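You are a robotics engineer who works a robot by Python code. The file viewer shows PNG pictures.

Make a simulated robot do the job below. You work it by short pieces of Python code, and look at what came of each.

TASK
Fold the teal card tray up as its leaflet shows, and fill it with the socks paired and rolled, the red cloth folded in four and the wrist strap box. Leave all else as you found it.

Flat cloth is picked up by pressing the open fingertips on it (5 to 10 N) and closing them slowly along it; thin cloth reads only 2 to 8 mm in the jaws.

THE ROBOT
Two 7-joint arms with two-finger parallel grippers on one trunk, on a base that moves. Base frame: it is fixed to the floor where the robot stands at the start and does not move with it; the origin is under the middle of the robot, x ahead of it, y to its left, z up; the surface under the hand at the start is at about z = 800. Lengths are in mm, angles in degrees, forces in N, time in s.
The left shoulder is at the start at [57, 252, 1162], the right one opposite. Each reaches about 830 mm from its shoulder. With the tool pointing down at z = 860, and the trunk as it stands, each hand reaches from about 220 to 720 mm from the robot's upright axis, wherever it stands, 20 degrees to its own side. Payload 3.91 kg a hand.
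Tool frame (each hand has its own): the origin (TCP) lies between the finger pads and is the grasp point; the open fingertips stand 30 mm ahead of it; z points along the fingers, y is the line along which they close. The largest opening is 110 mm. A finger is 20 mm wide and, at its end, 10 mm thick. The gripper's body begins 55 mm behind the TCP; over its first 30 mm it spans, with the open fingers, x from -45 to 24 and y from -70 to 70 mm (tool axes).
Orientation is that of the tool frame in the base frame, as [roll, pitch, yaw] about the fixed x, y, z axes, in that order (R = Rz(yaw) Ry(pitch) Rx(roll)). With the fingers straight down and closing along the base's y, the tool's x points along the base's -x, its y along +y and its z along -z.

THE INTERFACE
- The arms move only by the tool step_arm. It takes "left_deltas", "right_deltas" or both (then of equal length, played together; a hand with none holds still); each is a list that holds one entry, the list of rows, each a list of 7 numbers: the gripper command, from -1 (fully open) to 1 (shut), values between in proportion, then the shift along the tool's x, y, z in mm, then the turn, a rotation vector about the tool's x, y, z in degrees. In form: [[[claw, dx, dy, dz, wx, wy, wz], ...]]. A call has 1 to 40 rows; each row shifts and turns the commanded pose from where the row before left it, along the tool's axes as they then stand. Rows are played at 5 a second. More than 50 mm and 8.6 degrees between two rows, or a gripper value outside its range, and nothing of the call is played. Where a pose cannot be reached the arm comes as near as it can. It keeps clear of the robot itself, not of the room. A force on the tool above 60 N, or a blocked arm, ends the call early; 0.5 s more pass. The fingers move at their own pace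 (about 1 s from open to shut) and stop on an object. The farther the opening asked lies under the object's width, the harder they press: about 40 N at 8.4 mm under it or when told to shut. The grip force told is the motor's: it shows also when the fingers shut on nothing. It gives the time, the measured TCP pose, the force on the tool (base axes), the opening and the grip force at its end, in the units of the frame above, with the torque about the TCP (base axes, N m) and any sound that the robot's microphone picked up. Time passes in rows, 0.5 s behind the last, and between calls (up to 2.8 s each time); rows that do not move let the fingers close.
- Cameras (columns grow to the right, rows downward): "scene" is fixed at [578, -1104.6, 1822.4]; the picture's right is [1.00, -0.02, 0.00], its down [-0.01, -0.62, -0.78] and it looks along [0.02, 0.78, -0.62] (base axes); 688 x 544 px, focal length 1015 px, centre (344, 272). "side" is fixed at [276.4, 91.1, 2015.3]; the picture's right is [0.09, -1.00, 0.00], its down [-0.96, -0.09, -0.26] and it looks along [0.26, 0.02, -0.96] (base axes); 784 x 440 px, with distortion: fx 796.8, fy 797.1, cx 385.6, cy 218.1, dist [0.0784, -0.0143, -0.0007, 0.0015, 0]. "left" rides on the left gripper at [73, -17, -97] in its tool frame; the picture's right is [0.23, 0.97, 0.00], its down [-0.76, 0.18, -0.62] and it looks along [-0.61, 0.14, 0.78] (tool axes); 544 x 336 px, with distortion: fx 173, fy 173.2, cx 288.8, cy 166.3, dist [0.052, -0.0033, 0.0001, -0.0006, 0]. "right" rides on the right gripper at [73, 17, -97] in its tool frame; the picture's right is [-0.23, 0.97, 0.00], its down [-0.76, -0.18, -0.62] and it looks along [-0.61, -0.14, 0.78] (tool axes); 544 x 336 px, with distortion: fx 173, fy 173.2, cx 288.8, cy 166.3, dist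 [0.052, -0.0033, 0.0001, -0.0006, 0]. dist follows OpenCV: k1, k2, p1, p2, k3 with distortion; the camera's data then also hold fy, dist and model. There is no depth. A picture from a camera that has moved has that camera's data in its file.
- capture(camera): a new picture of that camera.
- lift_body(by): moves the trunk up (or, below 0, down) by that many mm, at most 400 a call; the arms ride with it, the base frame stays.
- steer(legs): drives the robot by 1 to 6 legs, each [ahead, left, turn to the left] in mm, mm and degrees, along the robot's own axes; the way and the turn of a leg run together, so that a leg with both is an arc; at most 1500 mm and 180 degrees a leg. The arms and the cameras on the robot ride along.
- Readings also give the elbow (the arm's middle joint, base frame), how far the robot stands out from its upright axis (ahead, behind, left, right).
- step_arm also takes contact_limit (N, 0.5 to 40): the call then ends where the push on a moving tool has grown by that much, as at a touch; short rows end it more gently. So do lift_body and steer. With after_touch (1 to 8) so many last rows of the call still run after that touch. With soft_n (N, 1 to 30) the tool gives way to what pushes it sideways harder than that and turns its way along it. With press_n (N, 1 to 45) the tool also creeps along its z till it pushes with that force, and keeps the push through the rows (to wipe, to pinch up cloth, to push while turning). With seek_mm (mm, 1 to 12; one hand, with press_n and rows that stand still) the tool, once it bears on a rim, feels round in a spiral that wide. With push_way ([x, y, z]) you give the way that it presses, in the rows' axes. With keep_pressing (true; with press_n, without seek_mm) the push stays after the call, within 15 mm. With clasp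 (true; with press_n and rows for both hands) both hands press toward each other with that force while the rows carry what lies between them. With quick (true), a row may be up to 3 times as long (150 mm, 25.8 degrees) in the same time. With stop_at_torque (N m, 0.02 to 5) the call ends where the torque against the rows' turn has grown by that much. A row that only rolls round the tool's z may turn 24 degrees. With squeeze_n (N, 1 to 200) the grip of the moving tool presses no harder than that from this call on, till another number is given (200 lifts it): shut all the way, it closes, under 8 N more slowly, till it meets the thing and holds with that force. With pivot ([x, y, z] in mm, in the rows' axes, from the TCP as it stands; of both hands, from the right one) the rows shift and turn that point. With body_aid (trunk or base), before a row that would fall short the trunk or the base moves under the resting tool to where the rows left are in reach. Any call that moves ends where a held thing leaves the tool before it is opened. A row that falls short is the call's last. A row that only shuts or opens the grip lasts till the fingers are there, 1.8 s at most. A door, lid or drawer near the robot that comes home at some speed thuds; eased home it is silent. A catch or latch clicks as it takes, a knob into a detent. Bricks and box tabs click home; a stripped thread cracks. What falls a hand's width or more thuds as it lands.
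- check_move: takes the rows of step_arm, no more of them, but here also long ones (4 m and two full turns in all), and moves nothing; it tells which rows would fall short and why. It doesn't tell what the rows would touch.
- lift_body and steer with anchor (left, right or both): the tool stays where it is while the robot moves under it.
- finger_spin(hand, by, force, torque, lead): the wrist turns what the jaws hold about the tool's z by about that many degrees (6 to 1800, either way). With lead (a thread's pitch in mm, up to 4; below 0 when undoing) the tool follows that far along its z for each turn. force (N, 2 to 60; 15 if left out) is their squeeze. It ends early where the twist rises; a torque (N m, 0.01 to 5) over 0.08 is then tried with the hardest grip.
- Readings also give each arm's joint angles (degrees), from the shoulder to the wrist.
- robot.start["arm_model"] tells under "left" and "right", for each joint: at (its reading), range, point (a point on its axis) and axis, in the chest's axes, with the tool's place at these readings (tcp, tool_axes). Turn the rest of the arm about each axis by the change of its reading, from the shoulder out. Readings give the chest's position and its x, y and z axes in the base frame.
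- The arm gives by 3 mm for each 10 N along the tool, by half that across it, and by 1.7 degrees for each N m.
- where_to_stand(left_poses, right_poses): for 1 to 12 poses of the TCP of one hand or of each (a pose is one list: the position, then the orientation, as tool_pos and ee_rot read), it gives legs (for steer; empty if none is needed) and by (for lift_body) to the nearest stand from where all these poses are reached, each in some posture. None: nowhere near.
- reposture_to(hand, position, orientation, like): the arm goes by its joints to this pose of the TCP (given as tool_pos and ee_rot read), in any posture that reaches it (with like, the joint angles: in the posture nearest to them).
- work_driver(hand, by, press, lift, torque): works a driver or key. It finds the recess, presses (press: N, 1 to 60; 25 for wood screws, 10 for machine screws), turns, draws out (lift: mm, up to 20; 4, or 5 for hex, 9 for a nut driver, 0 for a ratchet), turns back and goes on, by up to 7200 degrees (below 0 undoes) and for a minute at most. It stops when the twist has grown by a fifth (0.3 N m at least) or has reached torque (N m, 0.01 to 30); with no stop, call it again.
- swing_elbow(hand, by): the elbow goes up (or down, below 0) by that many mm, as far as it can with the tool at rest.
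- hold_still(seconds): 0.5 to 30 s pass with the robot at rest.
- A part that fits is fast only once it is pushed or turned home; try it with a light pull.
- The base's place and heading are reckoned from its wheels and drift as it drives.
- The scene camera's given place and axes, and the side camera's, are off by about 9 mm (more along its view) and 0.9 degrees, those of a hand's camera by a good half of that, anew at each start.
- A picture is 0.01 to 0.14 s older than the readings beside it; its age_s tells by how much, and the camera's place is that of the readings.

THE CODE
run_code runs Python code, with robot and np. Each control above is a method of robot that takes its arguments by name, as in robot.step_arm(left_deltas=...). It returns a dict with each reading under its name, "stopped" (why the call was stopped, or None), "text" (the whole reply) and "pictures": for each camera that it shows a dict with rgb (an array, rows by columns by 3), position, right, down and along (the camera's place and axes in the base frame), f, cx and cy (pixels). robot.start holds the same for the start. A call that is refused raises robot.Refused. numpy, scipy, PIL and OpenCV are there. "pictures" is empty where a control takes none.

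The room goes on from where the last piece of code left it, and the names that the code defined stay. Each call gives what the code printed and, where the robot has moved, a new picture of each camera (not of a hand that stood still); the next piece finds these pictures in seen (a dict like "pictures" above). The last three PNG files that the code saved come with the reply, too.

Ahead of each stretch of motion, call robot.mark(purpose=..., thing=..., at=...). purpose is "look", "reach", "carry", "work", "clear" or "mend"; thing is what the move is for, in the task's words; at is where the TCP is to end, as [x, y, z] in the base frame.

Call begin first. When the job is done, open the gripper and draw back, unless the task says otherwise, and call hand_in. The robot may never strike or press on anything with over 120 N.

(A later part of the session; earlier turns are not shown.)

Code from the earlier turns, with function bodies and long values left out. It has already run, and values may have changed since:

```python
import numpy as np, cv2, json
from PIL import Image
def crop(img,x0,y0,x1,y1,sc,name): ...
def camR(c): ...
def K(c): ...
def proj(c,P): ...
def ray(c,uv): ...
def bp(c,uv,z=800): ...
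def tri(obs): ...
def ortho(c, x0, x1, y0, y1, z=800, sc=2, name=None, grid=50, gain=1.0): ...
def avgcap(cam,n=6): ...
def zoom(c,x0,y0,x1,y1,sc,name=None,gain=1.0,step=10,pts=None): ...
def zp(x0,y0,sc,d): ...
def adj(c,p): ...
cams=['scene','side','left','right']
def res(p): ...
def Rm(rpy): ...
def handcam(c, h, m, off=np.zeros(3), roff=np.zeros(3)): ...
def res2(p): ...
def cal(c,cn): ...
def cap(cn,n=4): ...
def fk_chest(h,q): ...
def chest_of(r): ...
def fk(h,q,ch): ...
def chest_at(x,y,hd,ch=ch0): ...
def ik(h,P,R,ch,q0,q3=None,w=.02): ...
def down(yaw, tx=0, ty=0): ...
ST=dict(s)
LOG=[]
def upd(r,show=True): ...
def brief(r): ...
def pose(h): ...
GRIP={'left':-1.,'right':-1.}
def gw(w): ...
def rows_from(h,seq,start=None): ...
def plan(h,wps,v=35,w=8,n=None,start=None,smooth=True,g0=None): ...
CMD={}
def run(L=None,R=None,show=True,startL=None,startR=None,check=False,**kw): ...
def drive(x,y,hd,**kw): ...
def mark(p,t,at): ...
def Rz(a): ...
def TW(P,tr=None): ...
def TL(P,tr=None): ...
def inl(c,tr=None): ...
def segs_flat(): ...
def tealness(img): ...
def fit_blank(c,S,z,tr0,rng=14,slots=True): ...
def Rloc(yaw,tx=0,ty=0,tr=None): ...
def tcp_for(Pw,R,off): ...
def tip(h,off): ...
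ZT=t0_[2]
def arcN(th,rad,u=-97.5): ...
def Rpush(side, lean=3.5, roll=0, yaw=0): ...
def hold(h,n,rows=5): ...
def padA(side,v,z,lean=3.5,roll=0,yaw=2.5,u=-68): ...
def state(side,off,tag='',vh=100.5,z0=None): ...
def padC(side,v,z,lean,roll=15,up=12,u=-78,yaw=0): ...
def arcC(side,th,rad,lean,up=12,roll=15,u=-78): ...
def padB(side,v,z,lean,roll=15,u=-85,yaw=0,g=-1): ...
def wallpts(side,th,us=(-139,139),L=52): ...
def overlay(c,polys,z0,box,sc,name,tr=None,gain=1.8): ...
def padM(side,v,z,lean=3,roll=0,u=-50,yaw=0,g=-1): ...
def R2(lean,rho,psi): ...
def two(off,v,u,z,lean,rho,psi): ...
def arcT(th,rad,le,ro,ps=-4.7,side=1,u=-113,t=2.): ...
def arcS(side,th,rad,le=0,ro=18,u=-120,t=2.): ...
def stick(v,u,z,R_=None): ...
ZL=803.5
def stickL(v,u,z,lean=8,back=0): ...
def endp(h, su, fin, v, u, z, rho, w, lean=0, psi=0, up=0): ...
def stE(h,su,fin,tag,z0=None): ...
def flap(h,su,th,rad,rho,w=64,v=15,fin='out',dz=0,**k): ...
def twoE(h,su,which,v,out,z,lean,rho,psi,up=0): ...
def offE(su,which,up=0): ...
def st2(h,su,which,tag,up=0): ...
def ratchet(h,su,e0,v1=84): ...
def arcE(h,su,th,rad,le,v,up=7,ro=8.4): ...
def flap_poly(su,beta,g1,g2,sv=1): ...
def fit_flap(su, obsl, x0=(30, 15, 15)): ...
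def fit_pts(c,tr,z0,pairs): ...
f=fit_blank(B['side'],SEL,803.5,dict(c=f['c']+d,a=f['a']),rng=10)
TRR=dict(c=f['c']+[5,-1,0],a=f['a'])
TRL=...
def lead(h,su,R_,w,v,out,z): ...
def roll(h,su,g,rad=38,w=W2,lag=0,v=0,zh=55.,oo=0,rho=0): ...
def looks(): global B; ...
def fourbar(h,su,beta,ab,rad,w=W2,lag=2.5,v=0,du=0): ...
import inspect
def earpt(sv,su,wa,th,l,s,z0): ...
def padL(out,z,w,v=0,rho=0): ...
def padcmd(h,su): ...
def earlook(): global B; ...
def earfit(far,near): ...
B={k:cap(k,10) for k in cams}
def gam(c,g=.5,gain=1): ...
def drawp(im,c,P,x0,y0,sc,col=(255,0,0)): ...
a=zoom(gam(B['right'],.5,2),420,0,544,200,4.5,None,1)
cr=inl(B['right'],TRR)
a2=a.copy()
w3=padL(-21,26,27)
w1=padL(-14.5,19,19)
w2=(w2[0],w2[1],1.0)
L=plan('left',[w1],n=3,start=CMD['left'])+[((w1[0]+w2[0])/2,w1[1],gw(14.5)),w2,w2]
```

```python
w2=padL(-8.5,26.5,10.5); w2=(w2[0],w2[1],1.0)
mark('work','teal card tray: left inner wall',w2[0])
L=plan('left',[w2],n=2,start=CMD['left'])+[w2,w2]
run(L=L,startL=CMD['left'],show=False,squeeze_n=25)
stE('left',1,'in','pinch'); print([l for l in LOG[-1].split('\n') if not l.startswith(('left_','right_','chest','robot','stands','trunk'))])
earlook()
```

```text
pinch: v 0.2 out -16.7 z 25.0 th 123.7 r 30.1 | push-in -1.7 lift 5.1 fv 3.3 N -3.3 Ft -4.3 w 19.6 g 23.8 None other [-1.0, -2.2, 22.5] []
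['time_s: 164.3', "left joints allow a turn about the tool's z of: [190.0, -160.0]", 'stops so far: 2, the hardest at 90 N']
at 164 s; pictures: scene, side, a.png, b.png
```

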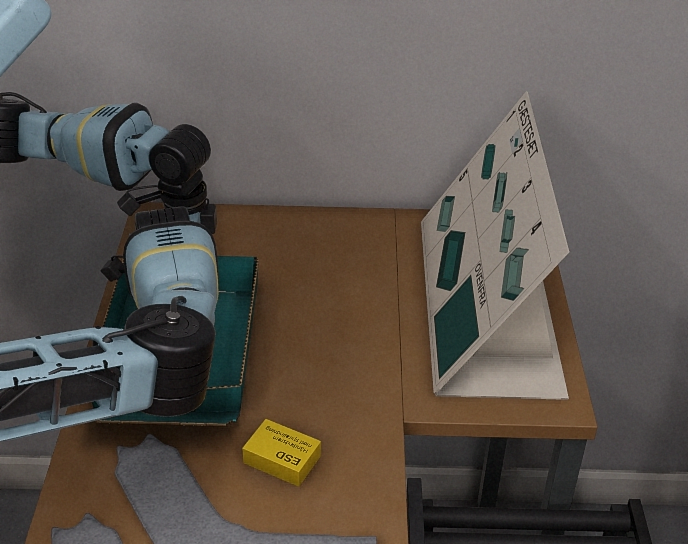

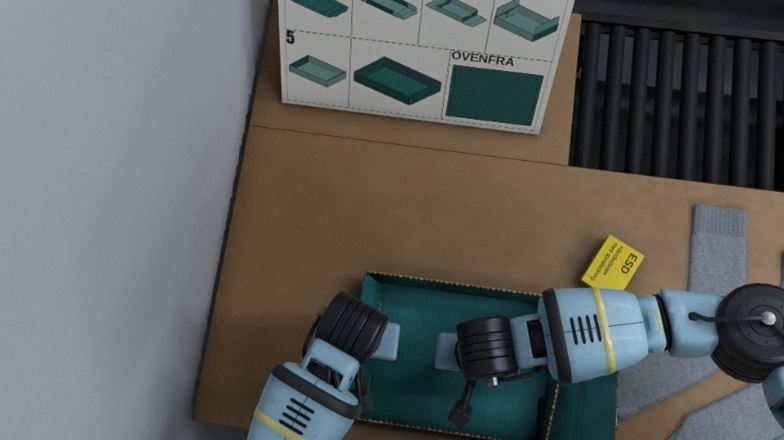

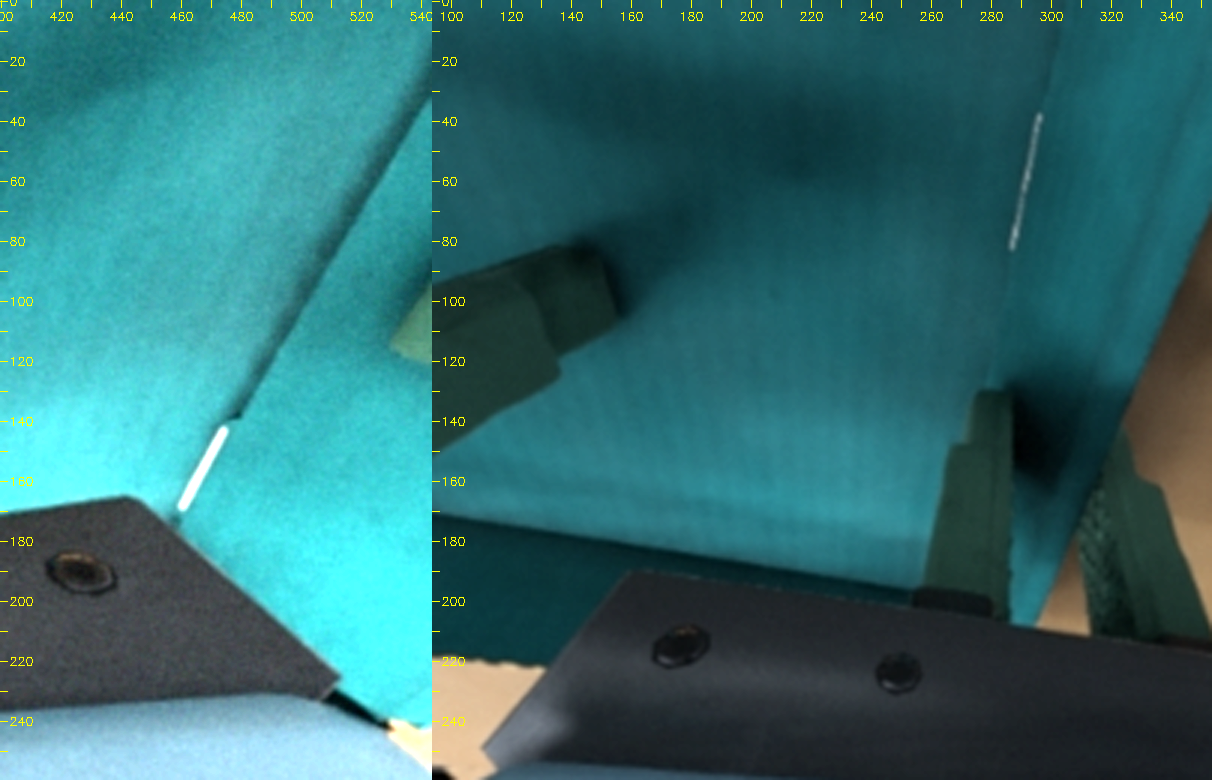

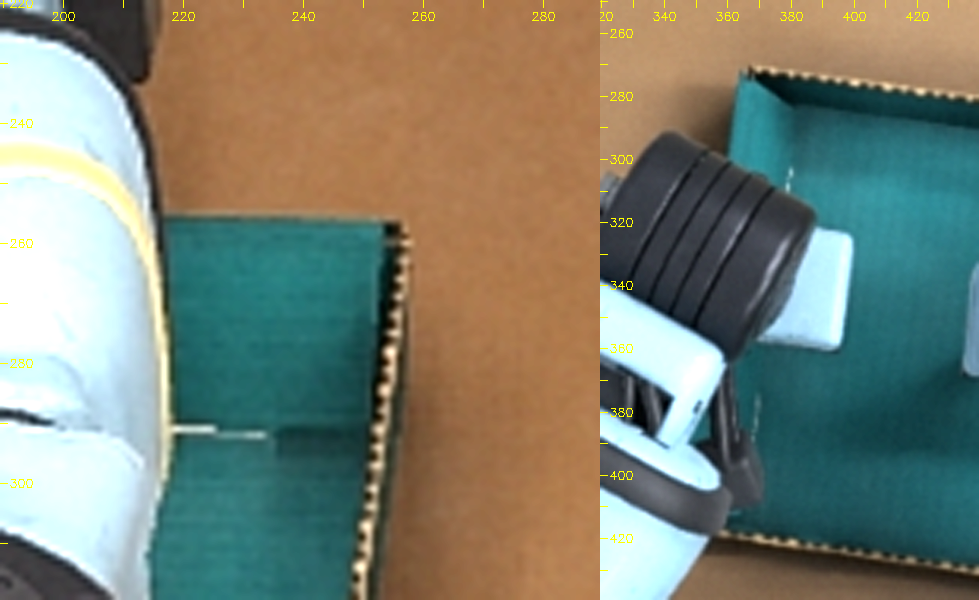

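```python
w0=padL(-21,24,27); w1=padL(-23,8.5,28); w2=padL(-8.5,10.5,10.5)
mark('work','teal card tray: left inner wall',w2[0])
L=[(CMD['left'][0]*.5+w0[0]*.5,w0[1],gw(25)),w0]+plan('left',[w1],n=2,start=w0[:2],g0=w0[2])+[padL(-18,9,21),padL(-13,10,15),(w2[0],w2[1],1.0),(w2[0],w2[1],1.0)]
run(L=L,startL=CMD['left'],show=False,squeeze_n=34)
def snd(): print([l for l in LOG[-1].split('\n') if not l.startswith(('left_','right_','chest','robot','stands','trunk','left j','right j'))])
stE('left',1,'in','pinch'); snd()
earlook()
```

```text
pinch: v 0.1 out -18.1 z 15.2 th 139.9 r 23.6 | push-in -2.3 lift -7.2 fv -1.5 N 6.4 Ft 4.0 w 20.9 g 23.7 None other [0.9, -0.6, 22.2] []
['time_s: 166.0', 'stops so far: 2, the hardest at 90 N']
at 166 s; pictures: scene, left, side, a.png, b.png
```

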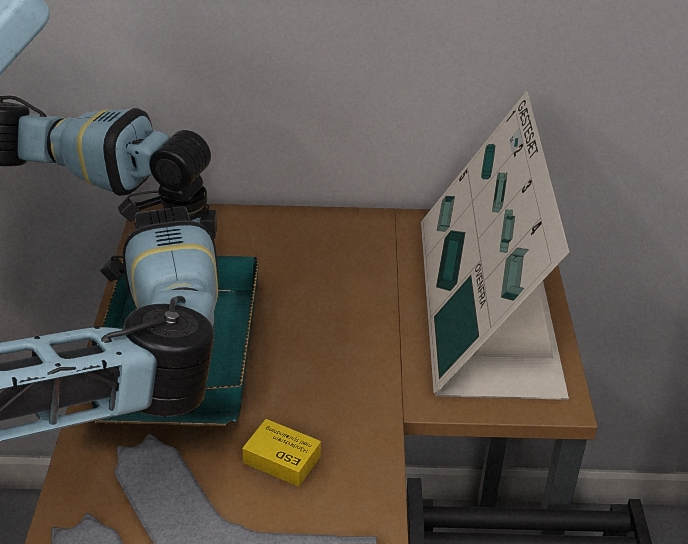

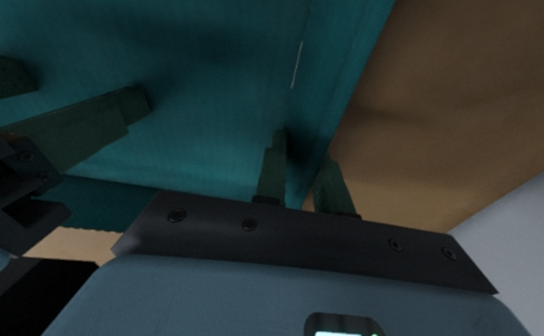

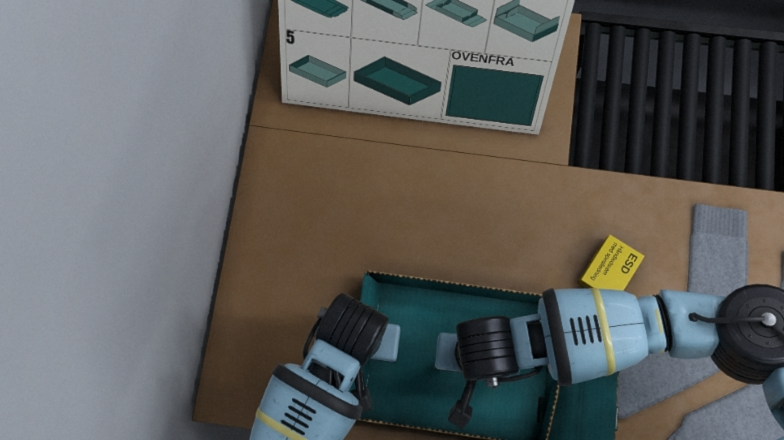

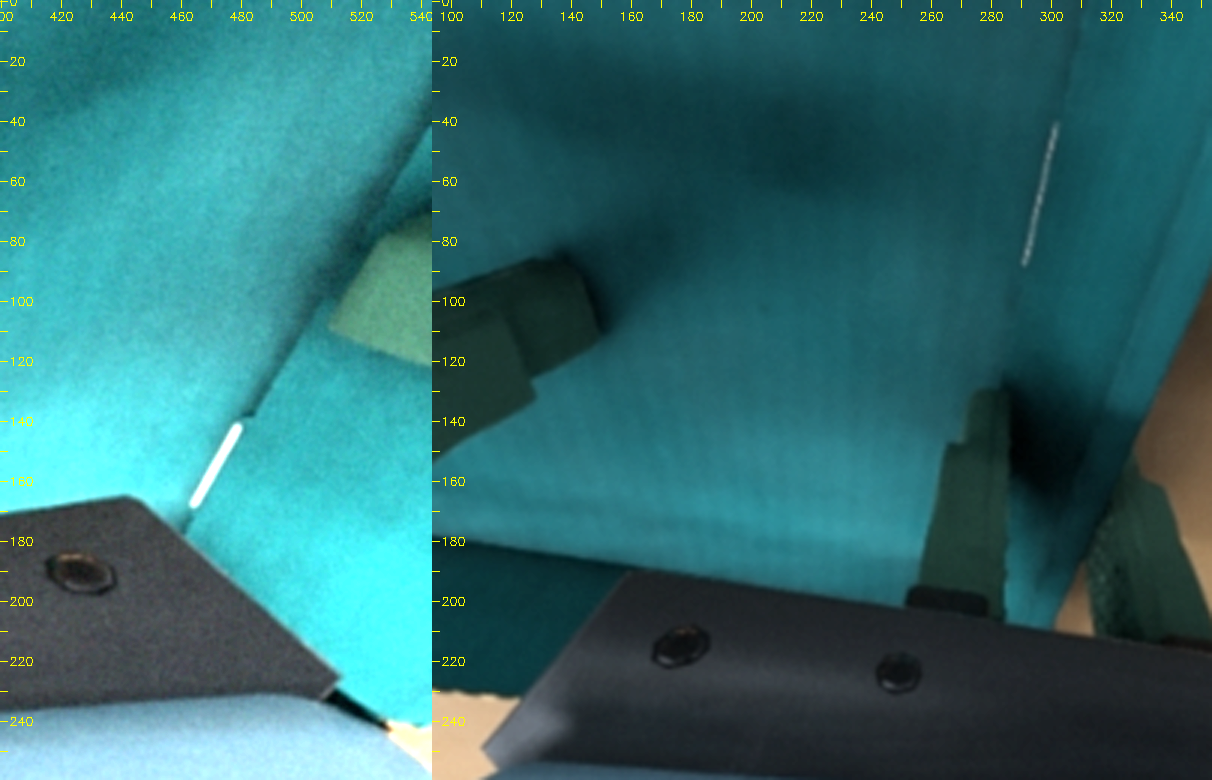

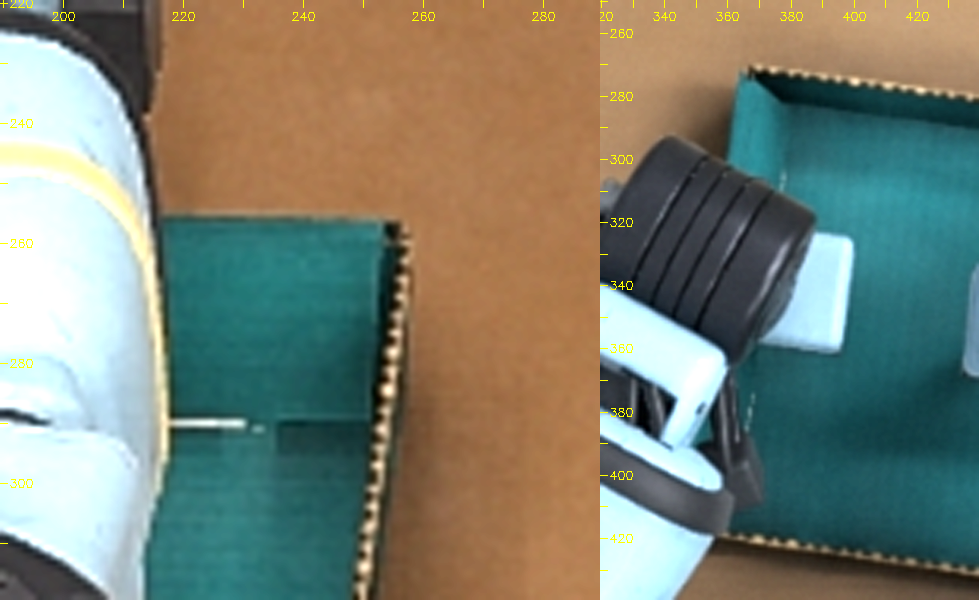

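```python
w2=padL(-8.5,17,10.5,rho=3); w2=(w2[0],w2[1],1.0)
mark('work','teal card tray: left inner wall',w2[0])
L=plan('left',[w2],n=2,start=CMD['left'])+[w2,w2,w2]
run(L=L,startL=CMD['left'],show=False,squeeze_n=200)
stE('left',1,'in','pinch'); snd()
earlook()
```

```text
pinch: v -0.3 out -7.3 z 16.6 th 113.8 r 18.1 | push-in 5.4 lift 1.6 fv -0.1 N -3.6 Ft 4.3 w 9.7 g 38.5 None other [-0.4, -3.5, 21.0] []
['time_s: 167.3', 'stops so far: 2, the hardest at 90 N']
at 167 s; pictures: scene, left, side, a.png, b.png
```

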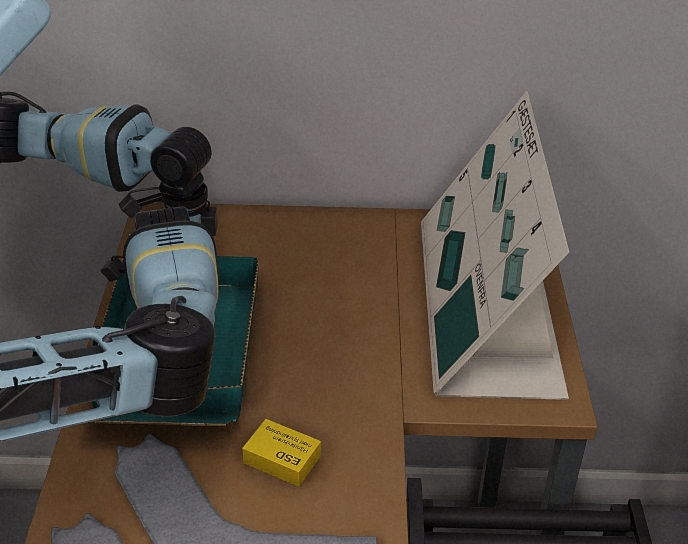

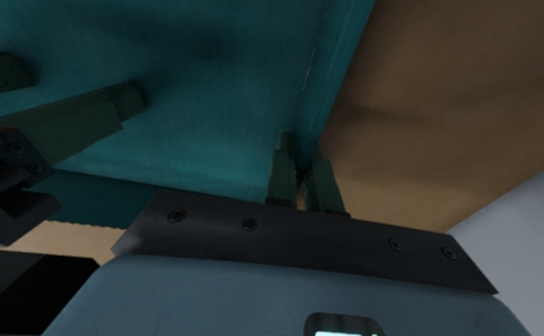

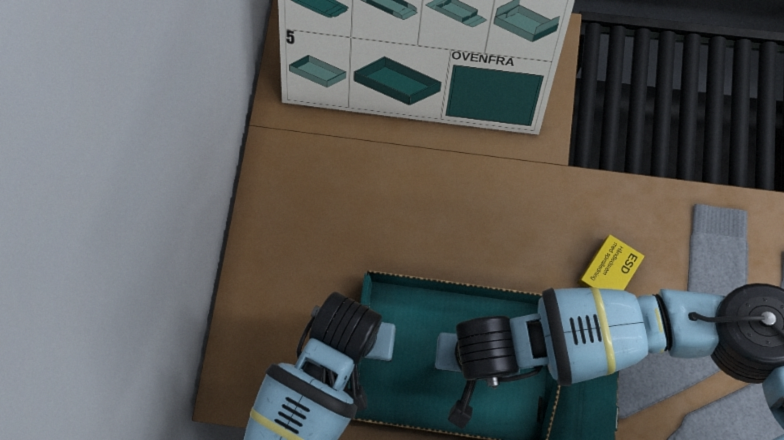

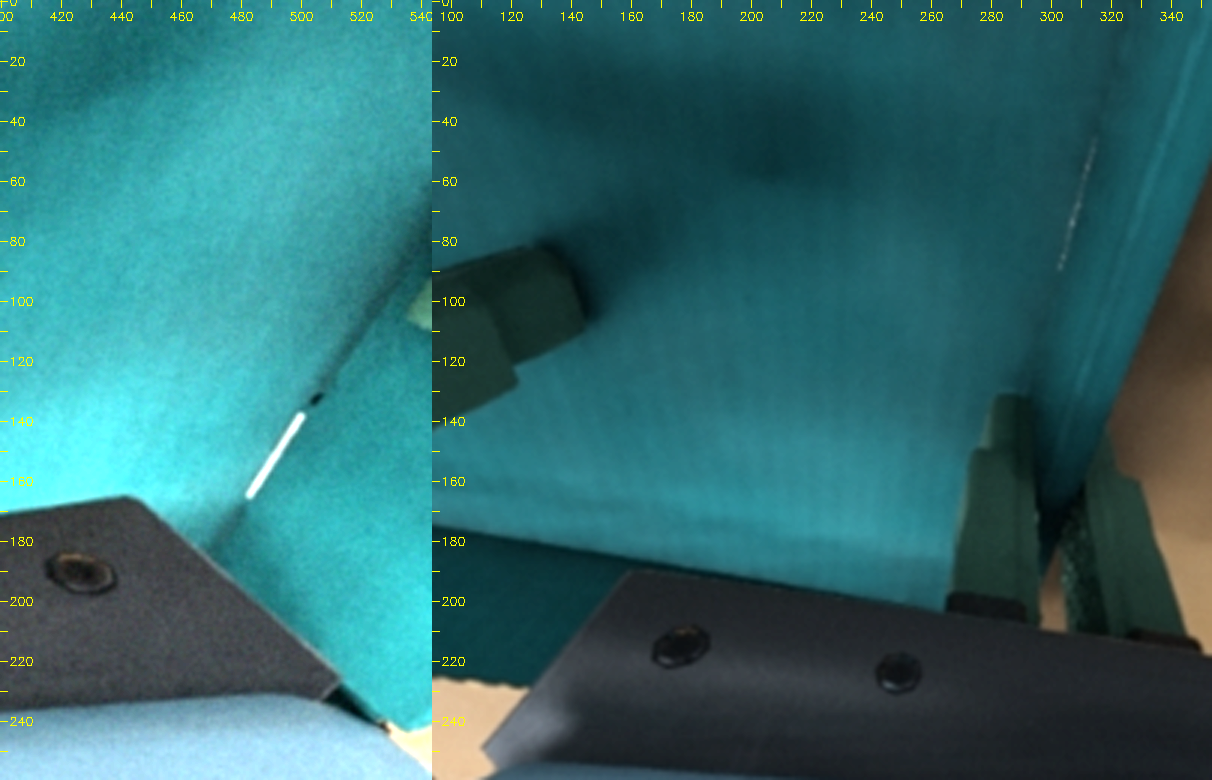

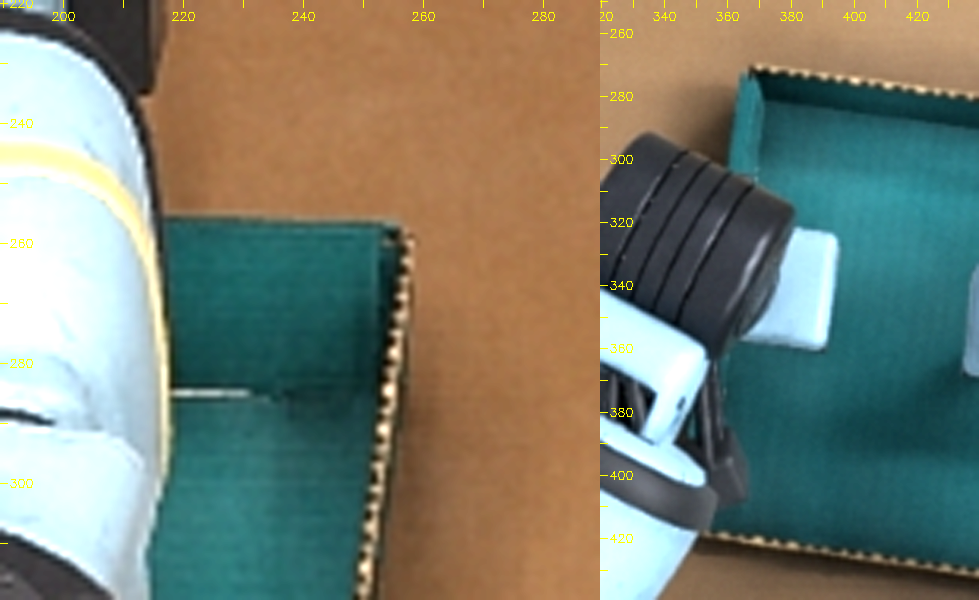

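```python
def sh(p): return (p[0],p[1],1.0)
w1=sh(padL(-6.5,14,10,rho=-1.5)); w2=sh(padL(-5,5,10,rho=-1.5))
mark('work','teal card tray: left inner wall',w2[0])
L=plan('left',[w1],n=3,start=CMD['left'])+plan('left',[w2],n=4,start=w1[:2])
run(L=L,startL=CMD['left'],show=False)
stE('left',1,'in','press'); snd()
earlook()
```

```text
press: v -0.0 out -6.0 z 16.2 th 110.2 r 17.3 | push-in 3.1 lift -20.5 fv -2.6 N 18.2 Ft 10.0 w 8.5 g 33.9 None other [1.8, 0.0, 22.2] []
['time_s: 168.9', 'stops so far: 2, the hardest at 90 N']
at 169 s; pictures: scene, left, side, a.png, b.png
```

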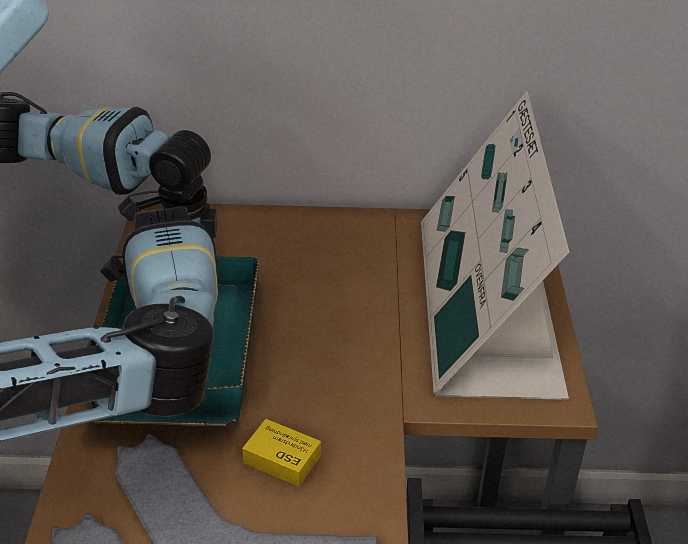

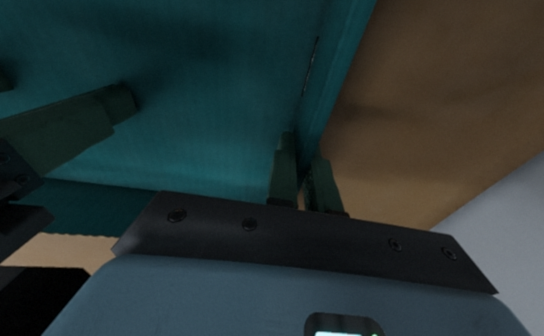

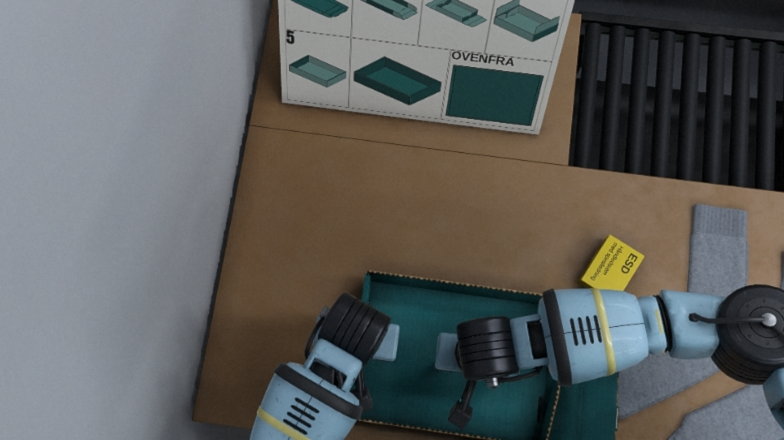

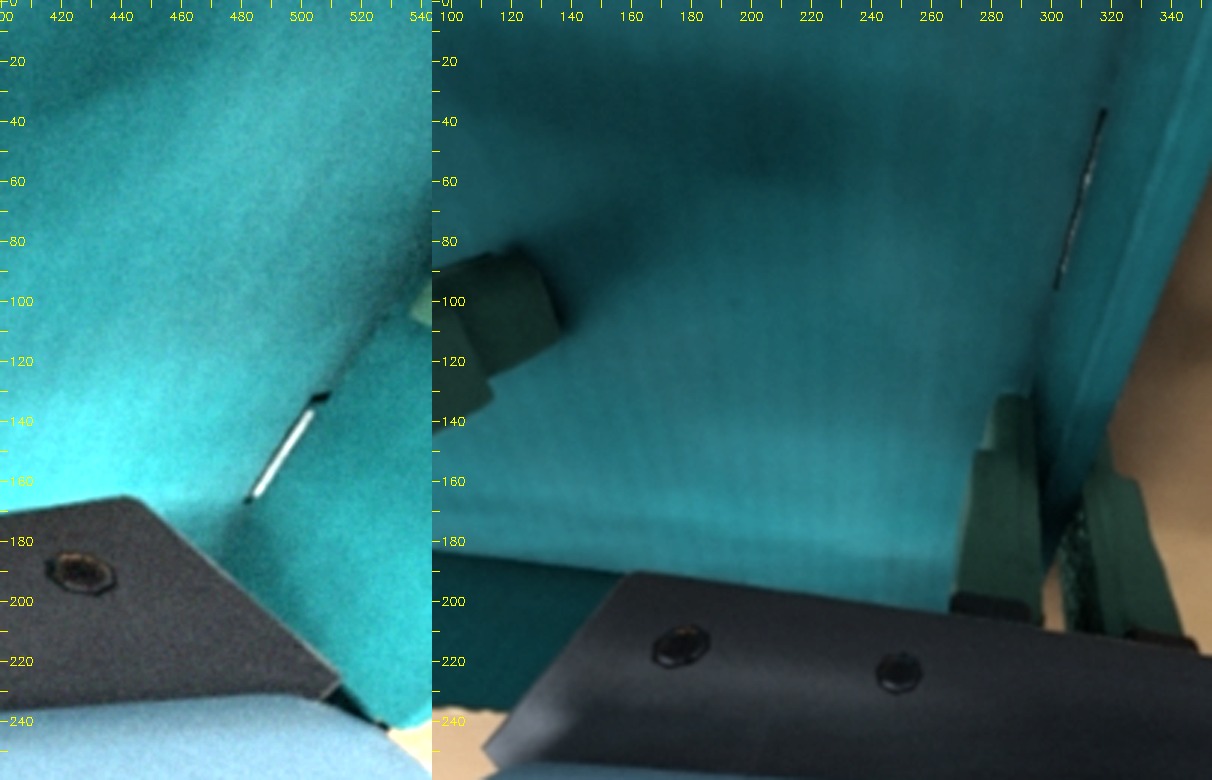

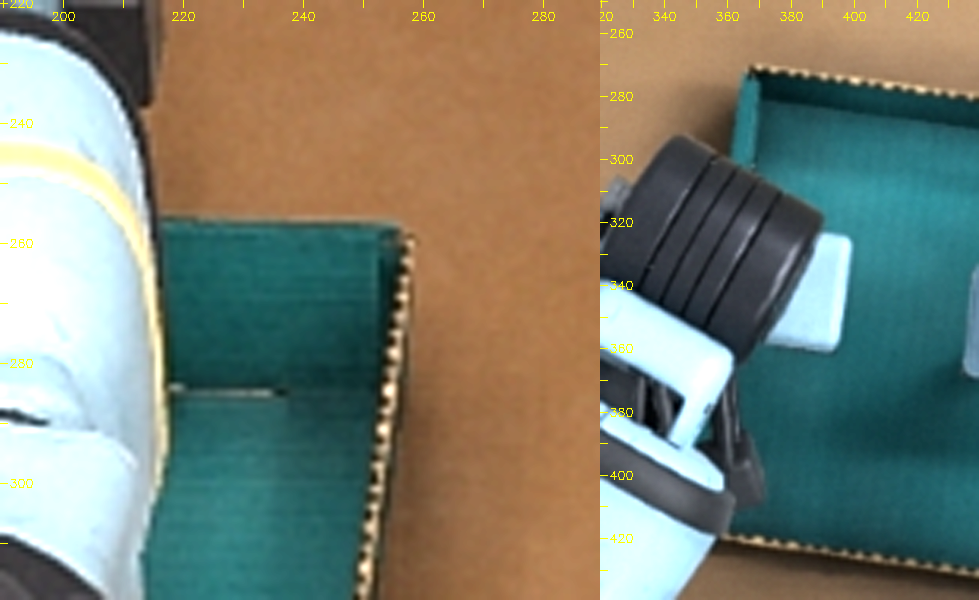

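```python
B['right']=cap('right',14); B['left']=cap('left',14)
a=zoom(gam(B['right'],.7,1.5),470,90,544,190,8,None,1)
b=zoom(gam(B['left'],.6,2),280,15,350,115,8,None,1)
Image.fromarray(np.hstack([a,b])).save('a.png')
```

```text
at 169 s; pictures: a.png
```

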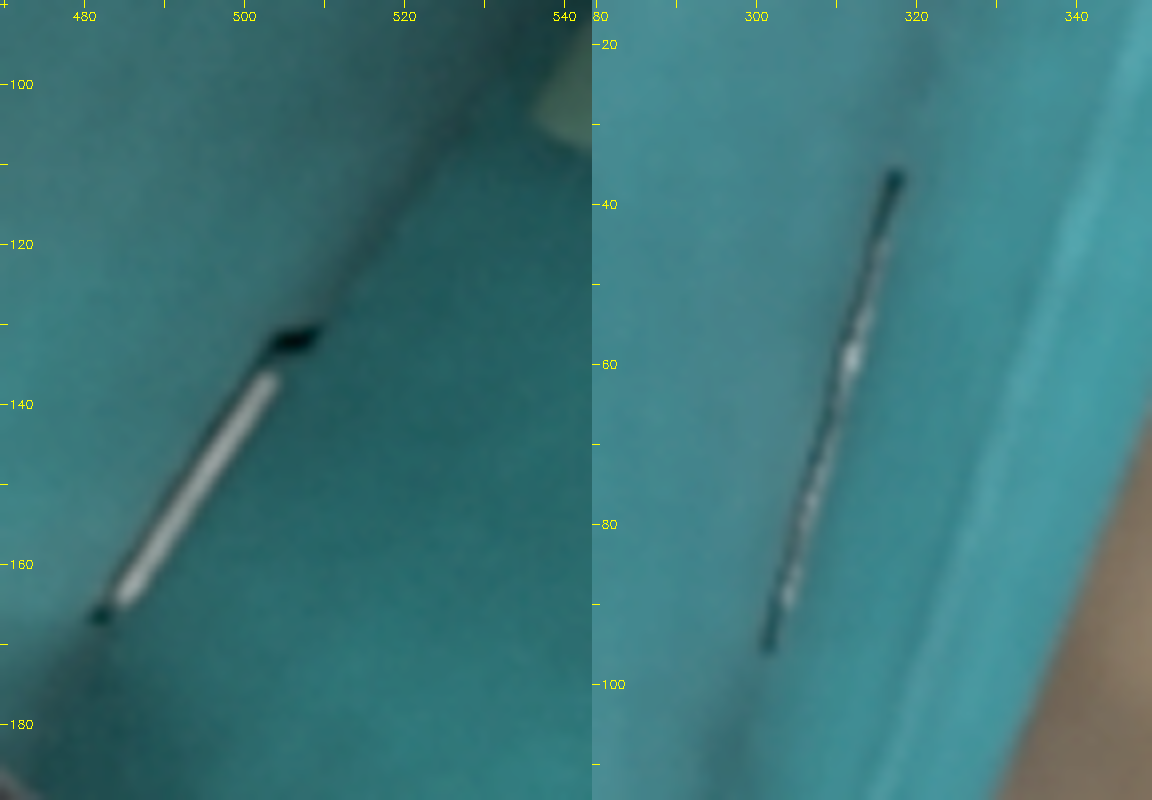

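```python
w2=sh(padL(-5.5,4,10,rho=-0.5))
mark('work','teal card tray: left inner wall',w2[0])
L=plan('left',[w2],n=2,start=CMD['left'])+[w2,w2]
run(L=L,startL=CMD['left'],show=False,squeeze_n=8)
stE('left',1,'in','ease'); snd()
def tablook():
    global B
    B={k:cap(k,8) for k in cams}
    a=zoom(gam(B['right'],.7,1.5),470,90,544,190,8,None,1)
    b=zoom(gam(B['left'],.6,2),280,15,350,115,8,None,1)
    Image.fromarray(np.hstack([a,b])).save('a.png')
tablook()
```

```text
ease: v 0.2 out -6.4 z 9.1 th 124.9 r 11.1 | push-in 1.8 lift -8.0 fv -0.1 N 5.5 Ft 6.1 w 9.4 g 7.0 None other [0.6, -1.6, 22.2] ['heard: click, click']
['time_s: 169.8', 'heard: click, click', 'stops so far: 2, the hardest at 90 N']
at 170 s; pictures: scene, left, side, a.png
```

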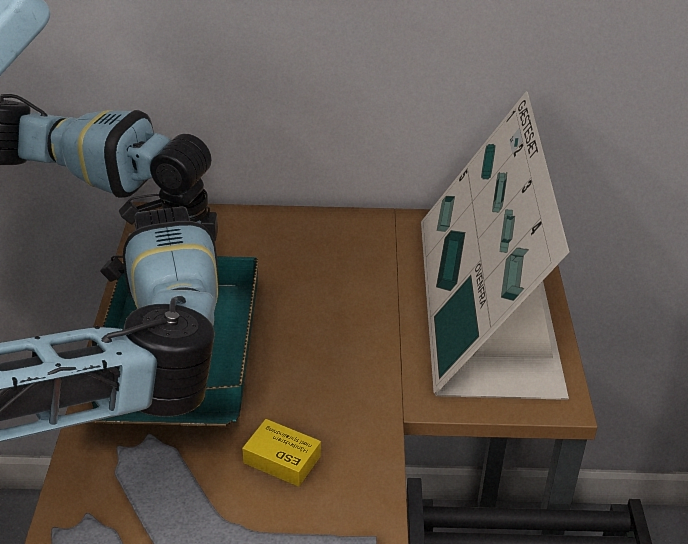

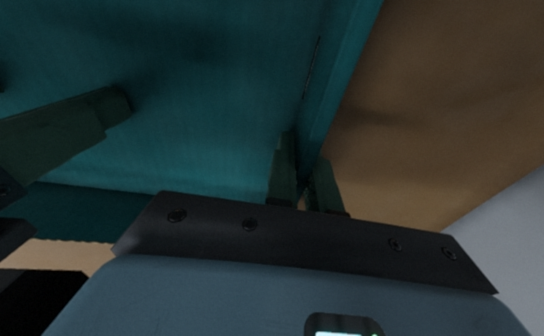

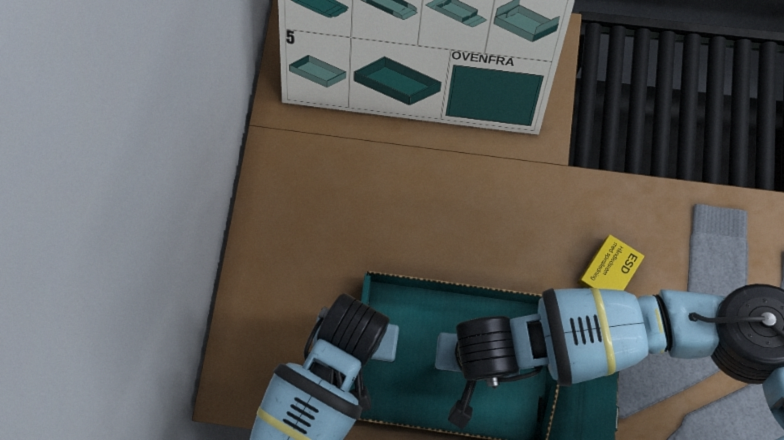

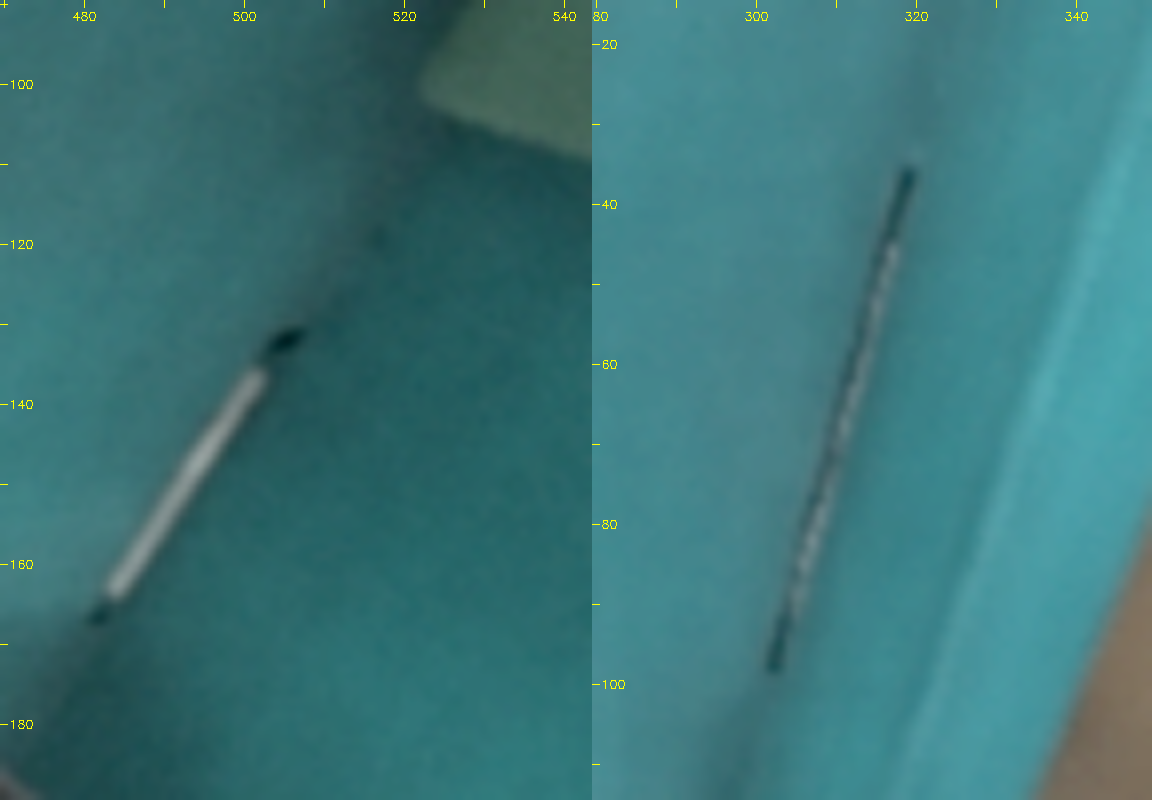

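```python
o1=padL(-15,9,28); o2=padL(-32,66,60)
pr,Rr=pose('right')
mark('clear','teal card tray: left end wall',o2[0])
L=[(o1[0],o1[1],gw(20)),o1]+plan('left',[padL(-22,35,40),o2],n=4,start=o1[:2],g0=o1[2])
R=[(pr,Rr,GRIP['right'])]+plan('right',[(pr+[0,0,30],None,None),(TW([0,-70,ZT+30+112],TRR),Rloc(0),gw(52))],n=5)
run(L=L,R=R,startL=CMD['left'],show=False,squeeze_n=200); snd()
print(ST['left_tool_pos'],ST['right_tool_pos'],ST['left_wrist_force'],ST['right_wrist_force'])
B={k:cap(k,6) for k in cams}
zoom(gam(B['right'],.7,1.3),0,0,544,336,2.4,'a.png',1,step=20)
Image.fromarray(np.hstack([zoom(B['scene'],80,230,280,450,3.5,None,1.8)[:770],zoom(B['side'],480,250,660,440,4.06,None,1.8)[:770]])).save('b.png')
```

```text
['time_s: 172.4', 'stops so far: 2, the hardest at 90 N']
[399.6, 149.0, 898.8] [392.4, -64.3, 929.2] [0.2, 0.4, -0.1] [-0.2, -0.3, 0.3]
at 172 s; pictures: scene, right, left, side, a.png, b.png
```

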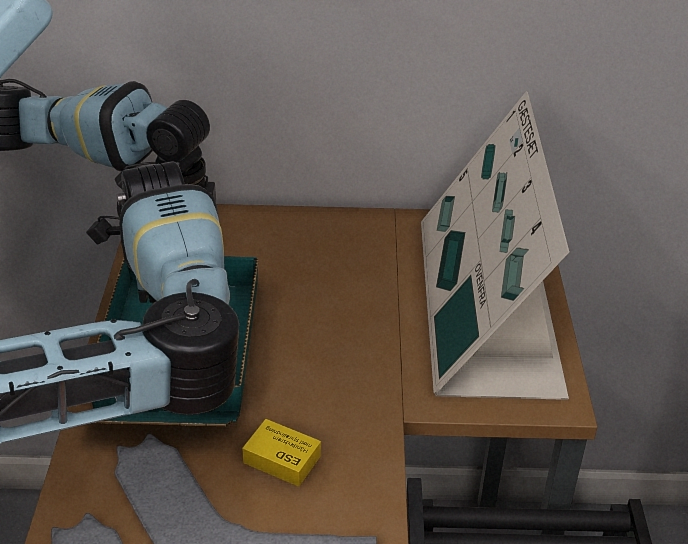

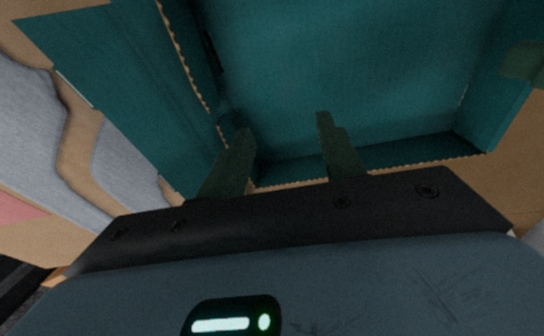

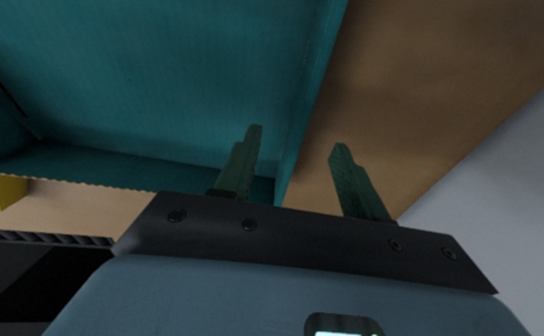

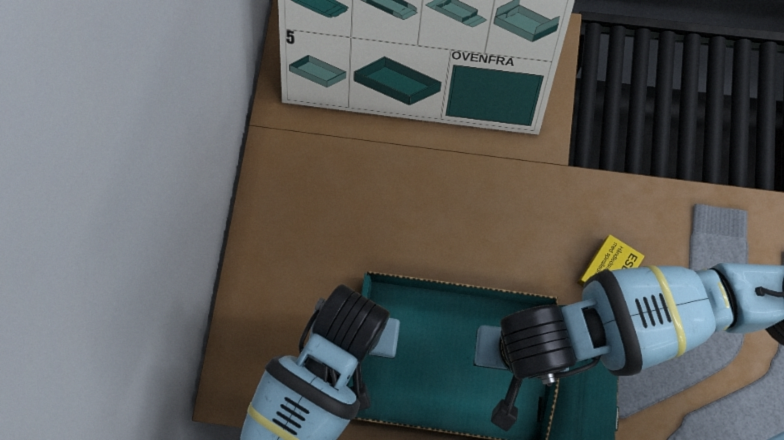

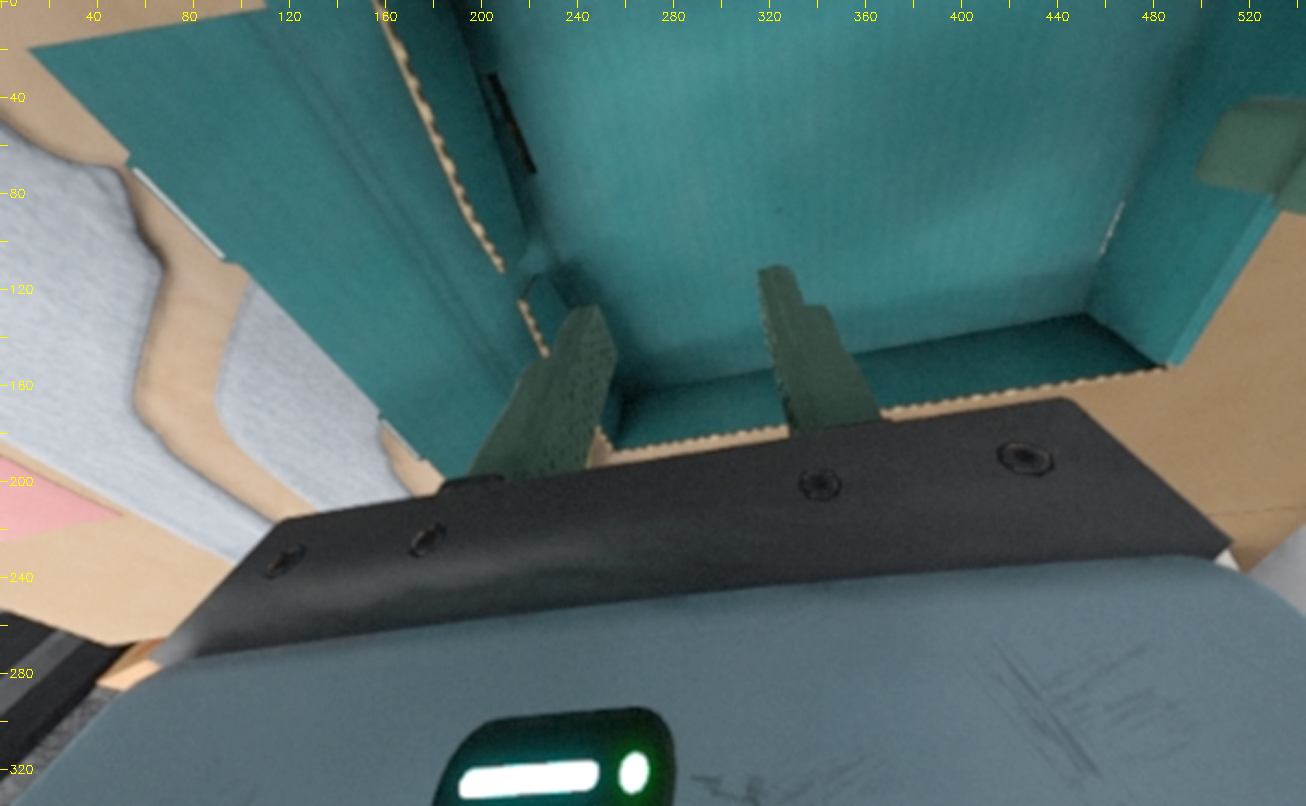

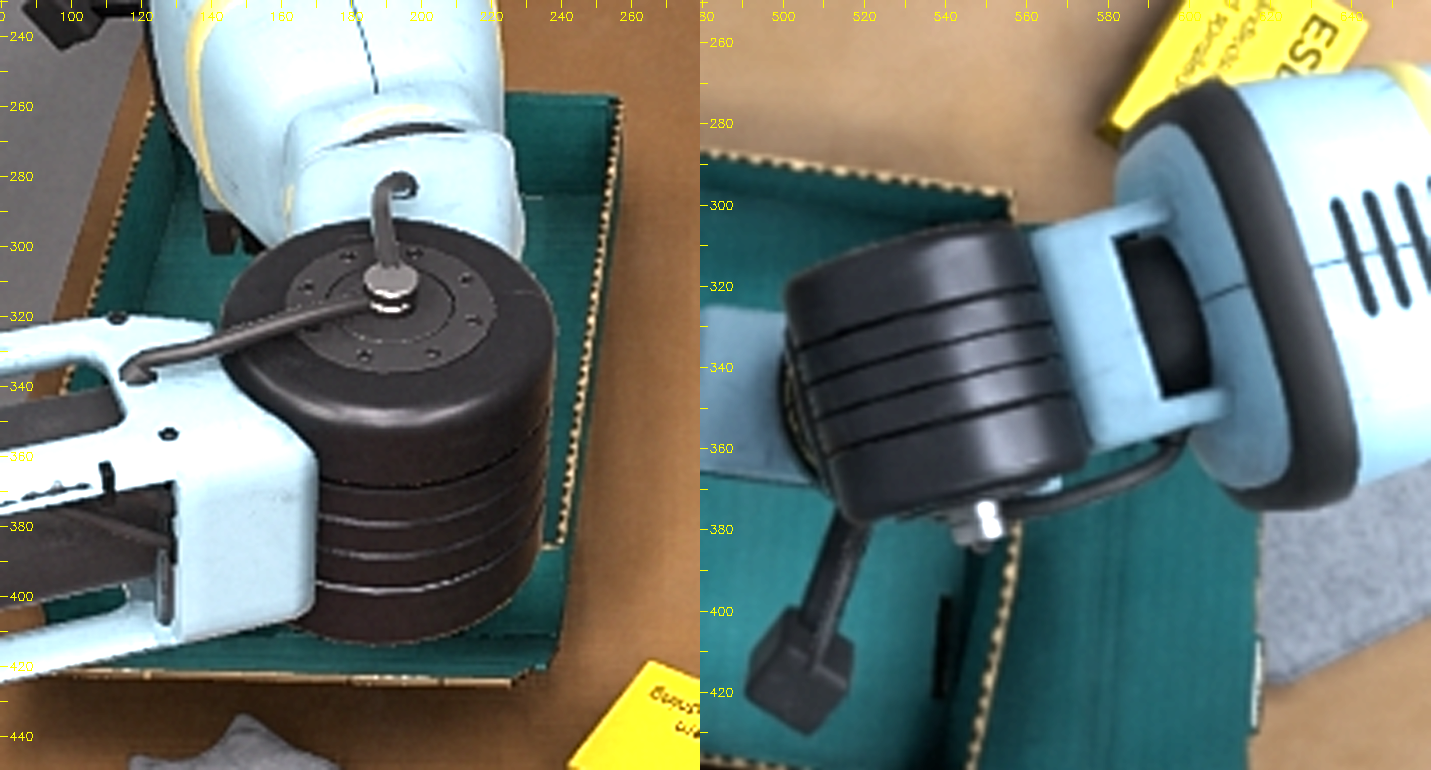

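```python
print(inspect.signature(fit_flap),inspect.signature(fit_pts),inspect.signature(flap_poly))
cr=inl(B['right'],TRR); cs=inl(B['side'],f)
print('slot',(bp(cr,np.array([[204,30],[221,71],[452,130],[259,165.5]],float),ZT+3)-[0,0,ZT]).round(1))
print('slot side',(bp(cs,np.array([[541,396.5],[539,421]],float),803.5)-[0,0,800.5]).round(1))
print('ear tops',(bp(cr,np.array([[157,0],[208,111],[216,125],[253,186],[483,152]],float),ZT+56)-[0,0,ZT]).round(1))
# free corner: known v=-95
for uv,v in(((11.5,20),-95),((55,70),-68),((92,107),-38),((158,175),38),((174,191),68)):
    d=ray(cr,np.array([uv],float))[0]; t=(v-cr['position'][0])/d[0]; p_=cr['position']+t*d; print(uv,(p_-[0,0,ZT]).round(1))
cs2=dict(cs); cs2['position']=cs['position']+[0,0,ZT-800.5]
for a_,b_ in(((55,70),(616,429)),((92,107),(617,407))):
    p_,e_=tri([(cr,np.array([a_],float)),(cs2,np.array([b_],float))]); print((p_-[0,0,ZT]).round(1),np.round(e_,1))
```

```text
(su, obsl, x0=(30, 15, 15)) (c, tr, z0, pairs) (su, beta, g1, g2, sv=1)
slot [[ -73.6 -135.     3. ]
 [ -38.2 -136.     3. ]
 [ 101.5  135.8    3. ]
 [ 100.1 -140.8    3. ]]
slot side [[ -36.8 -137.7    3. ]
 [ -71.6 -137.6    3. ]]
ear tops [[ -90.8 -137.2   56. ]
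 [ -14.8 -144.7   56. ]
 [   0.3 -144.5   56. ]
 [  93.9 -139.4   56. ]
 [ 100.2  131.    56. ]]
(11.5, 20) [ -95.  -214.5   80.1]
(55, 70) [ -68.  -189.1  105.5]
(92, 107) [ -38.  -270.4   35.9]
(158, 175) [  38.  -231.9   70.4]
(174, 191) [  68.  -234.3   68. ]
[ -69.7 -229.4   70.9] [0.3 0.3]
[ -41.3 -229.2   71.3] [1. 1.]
at 172 s; pictures: none, as the robot has not moved
```

```python
RR=Rloc(0,tr=TRR); RL=Rloc(0,tr=TRL)
def Lp(v,u,z,w=60): return (TW([v,u,ZL+30+z],TRL),RL,gw(w))
a1=lead('right',-1,RR,52,-2,88,92); a2=lead('right',-1,RR,52,-2,97,76); a3=lead('right',-1,RR,52,-2,93,60)
mark('reach','teal card tray: right end wall',a3[0])
R=plan('right',[a1,a2,a3],n=9)
L=plan('left',[Lp(0,82,68),Lp(0,36,34),Lp(0,28,16)],n=7)+[Lp(0,28,9),Lp(0,28,4.5)]
print(run(L=L,R=R,check=True)[:300])
run(L=L,R=R,show=False)
mark('work','teal card tray: hold the floor',Lp(0,28,3)[0])
hold('left',22,rows=4)
stE('right',-1,'in','ready')
```

```text
every row is in reach
t 176.2 stopped: None
  l [392.8, 38.3, 835.9] [179.5, 0.2, 177.0] F [-3.9, 2.6, 22.0] T [0.31, 0.25, -0.02] w 59.3 0.1 el [139.1, 212.0, 1002.8]
  r [381.2, -264.7, 889.6] [-179.7, -0.1, 177.8] F [-0.2, -0.3, 0.4] T [0.03, -0.03, 0.01] w 50.8 0.0 el [469.0, -558.1, 1109.1]
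  extra {'left_mean force': [-2.1, 1.03, 13.72], 'left_still pressing with': 22, 'right_mean force': [-0.18, -0.25, 0.4], "left joints allow a turn about the tool's z of": [210.0, -150.0], 'stops so far': '2, the hardest at 90 N'}
ready: v -2.7 out 103.8 z 61.0 th 30.4 r 120.4 | push-in 0.3 lift -0.4 fv -0.2 N 0.5 Ft -0.2 w 50.8 g 0.0 None other [-3.9, 2.6, 22.0] []
at 176 s; pictures: scene, right, left, side
```

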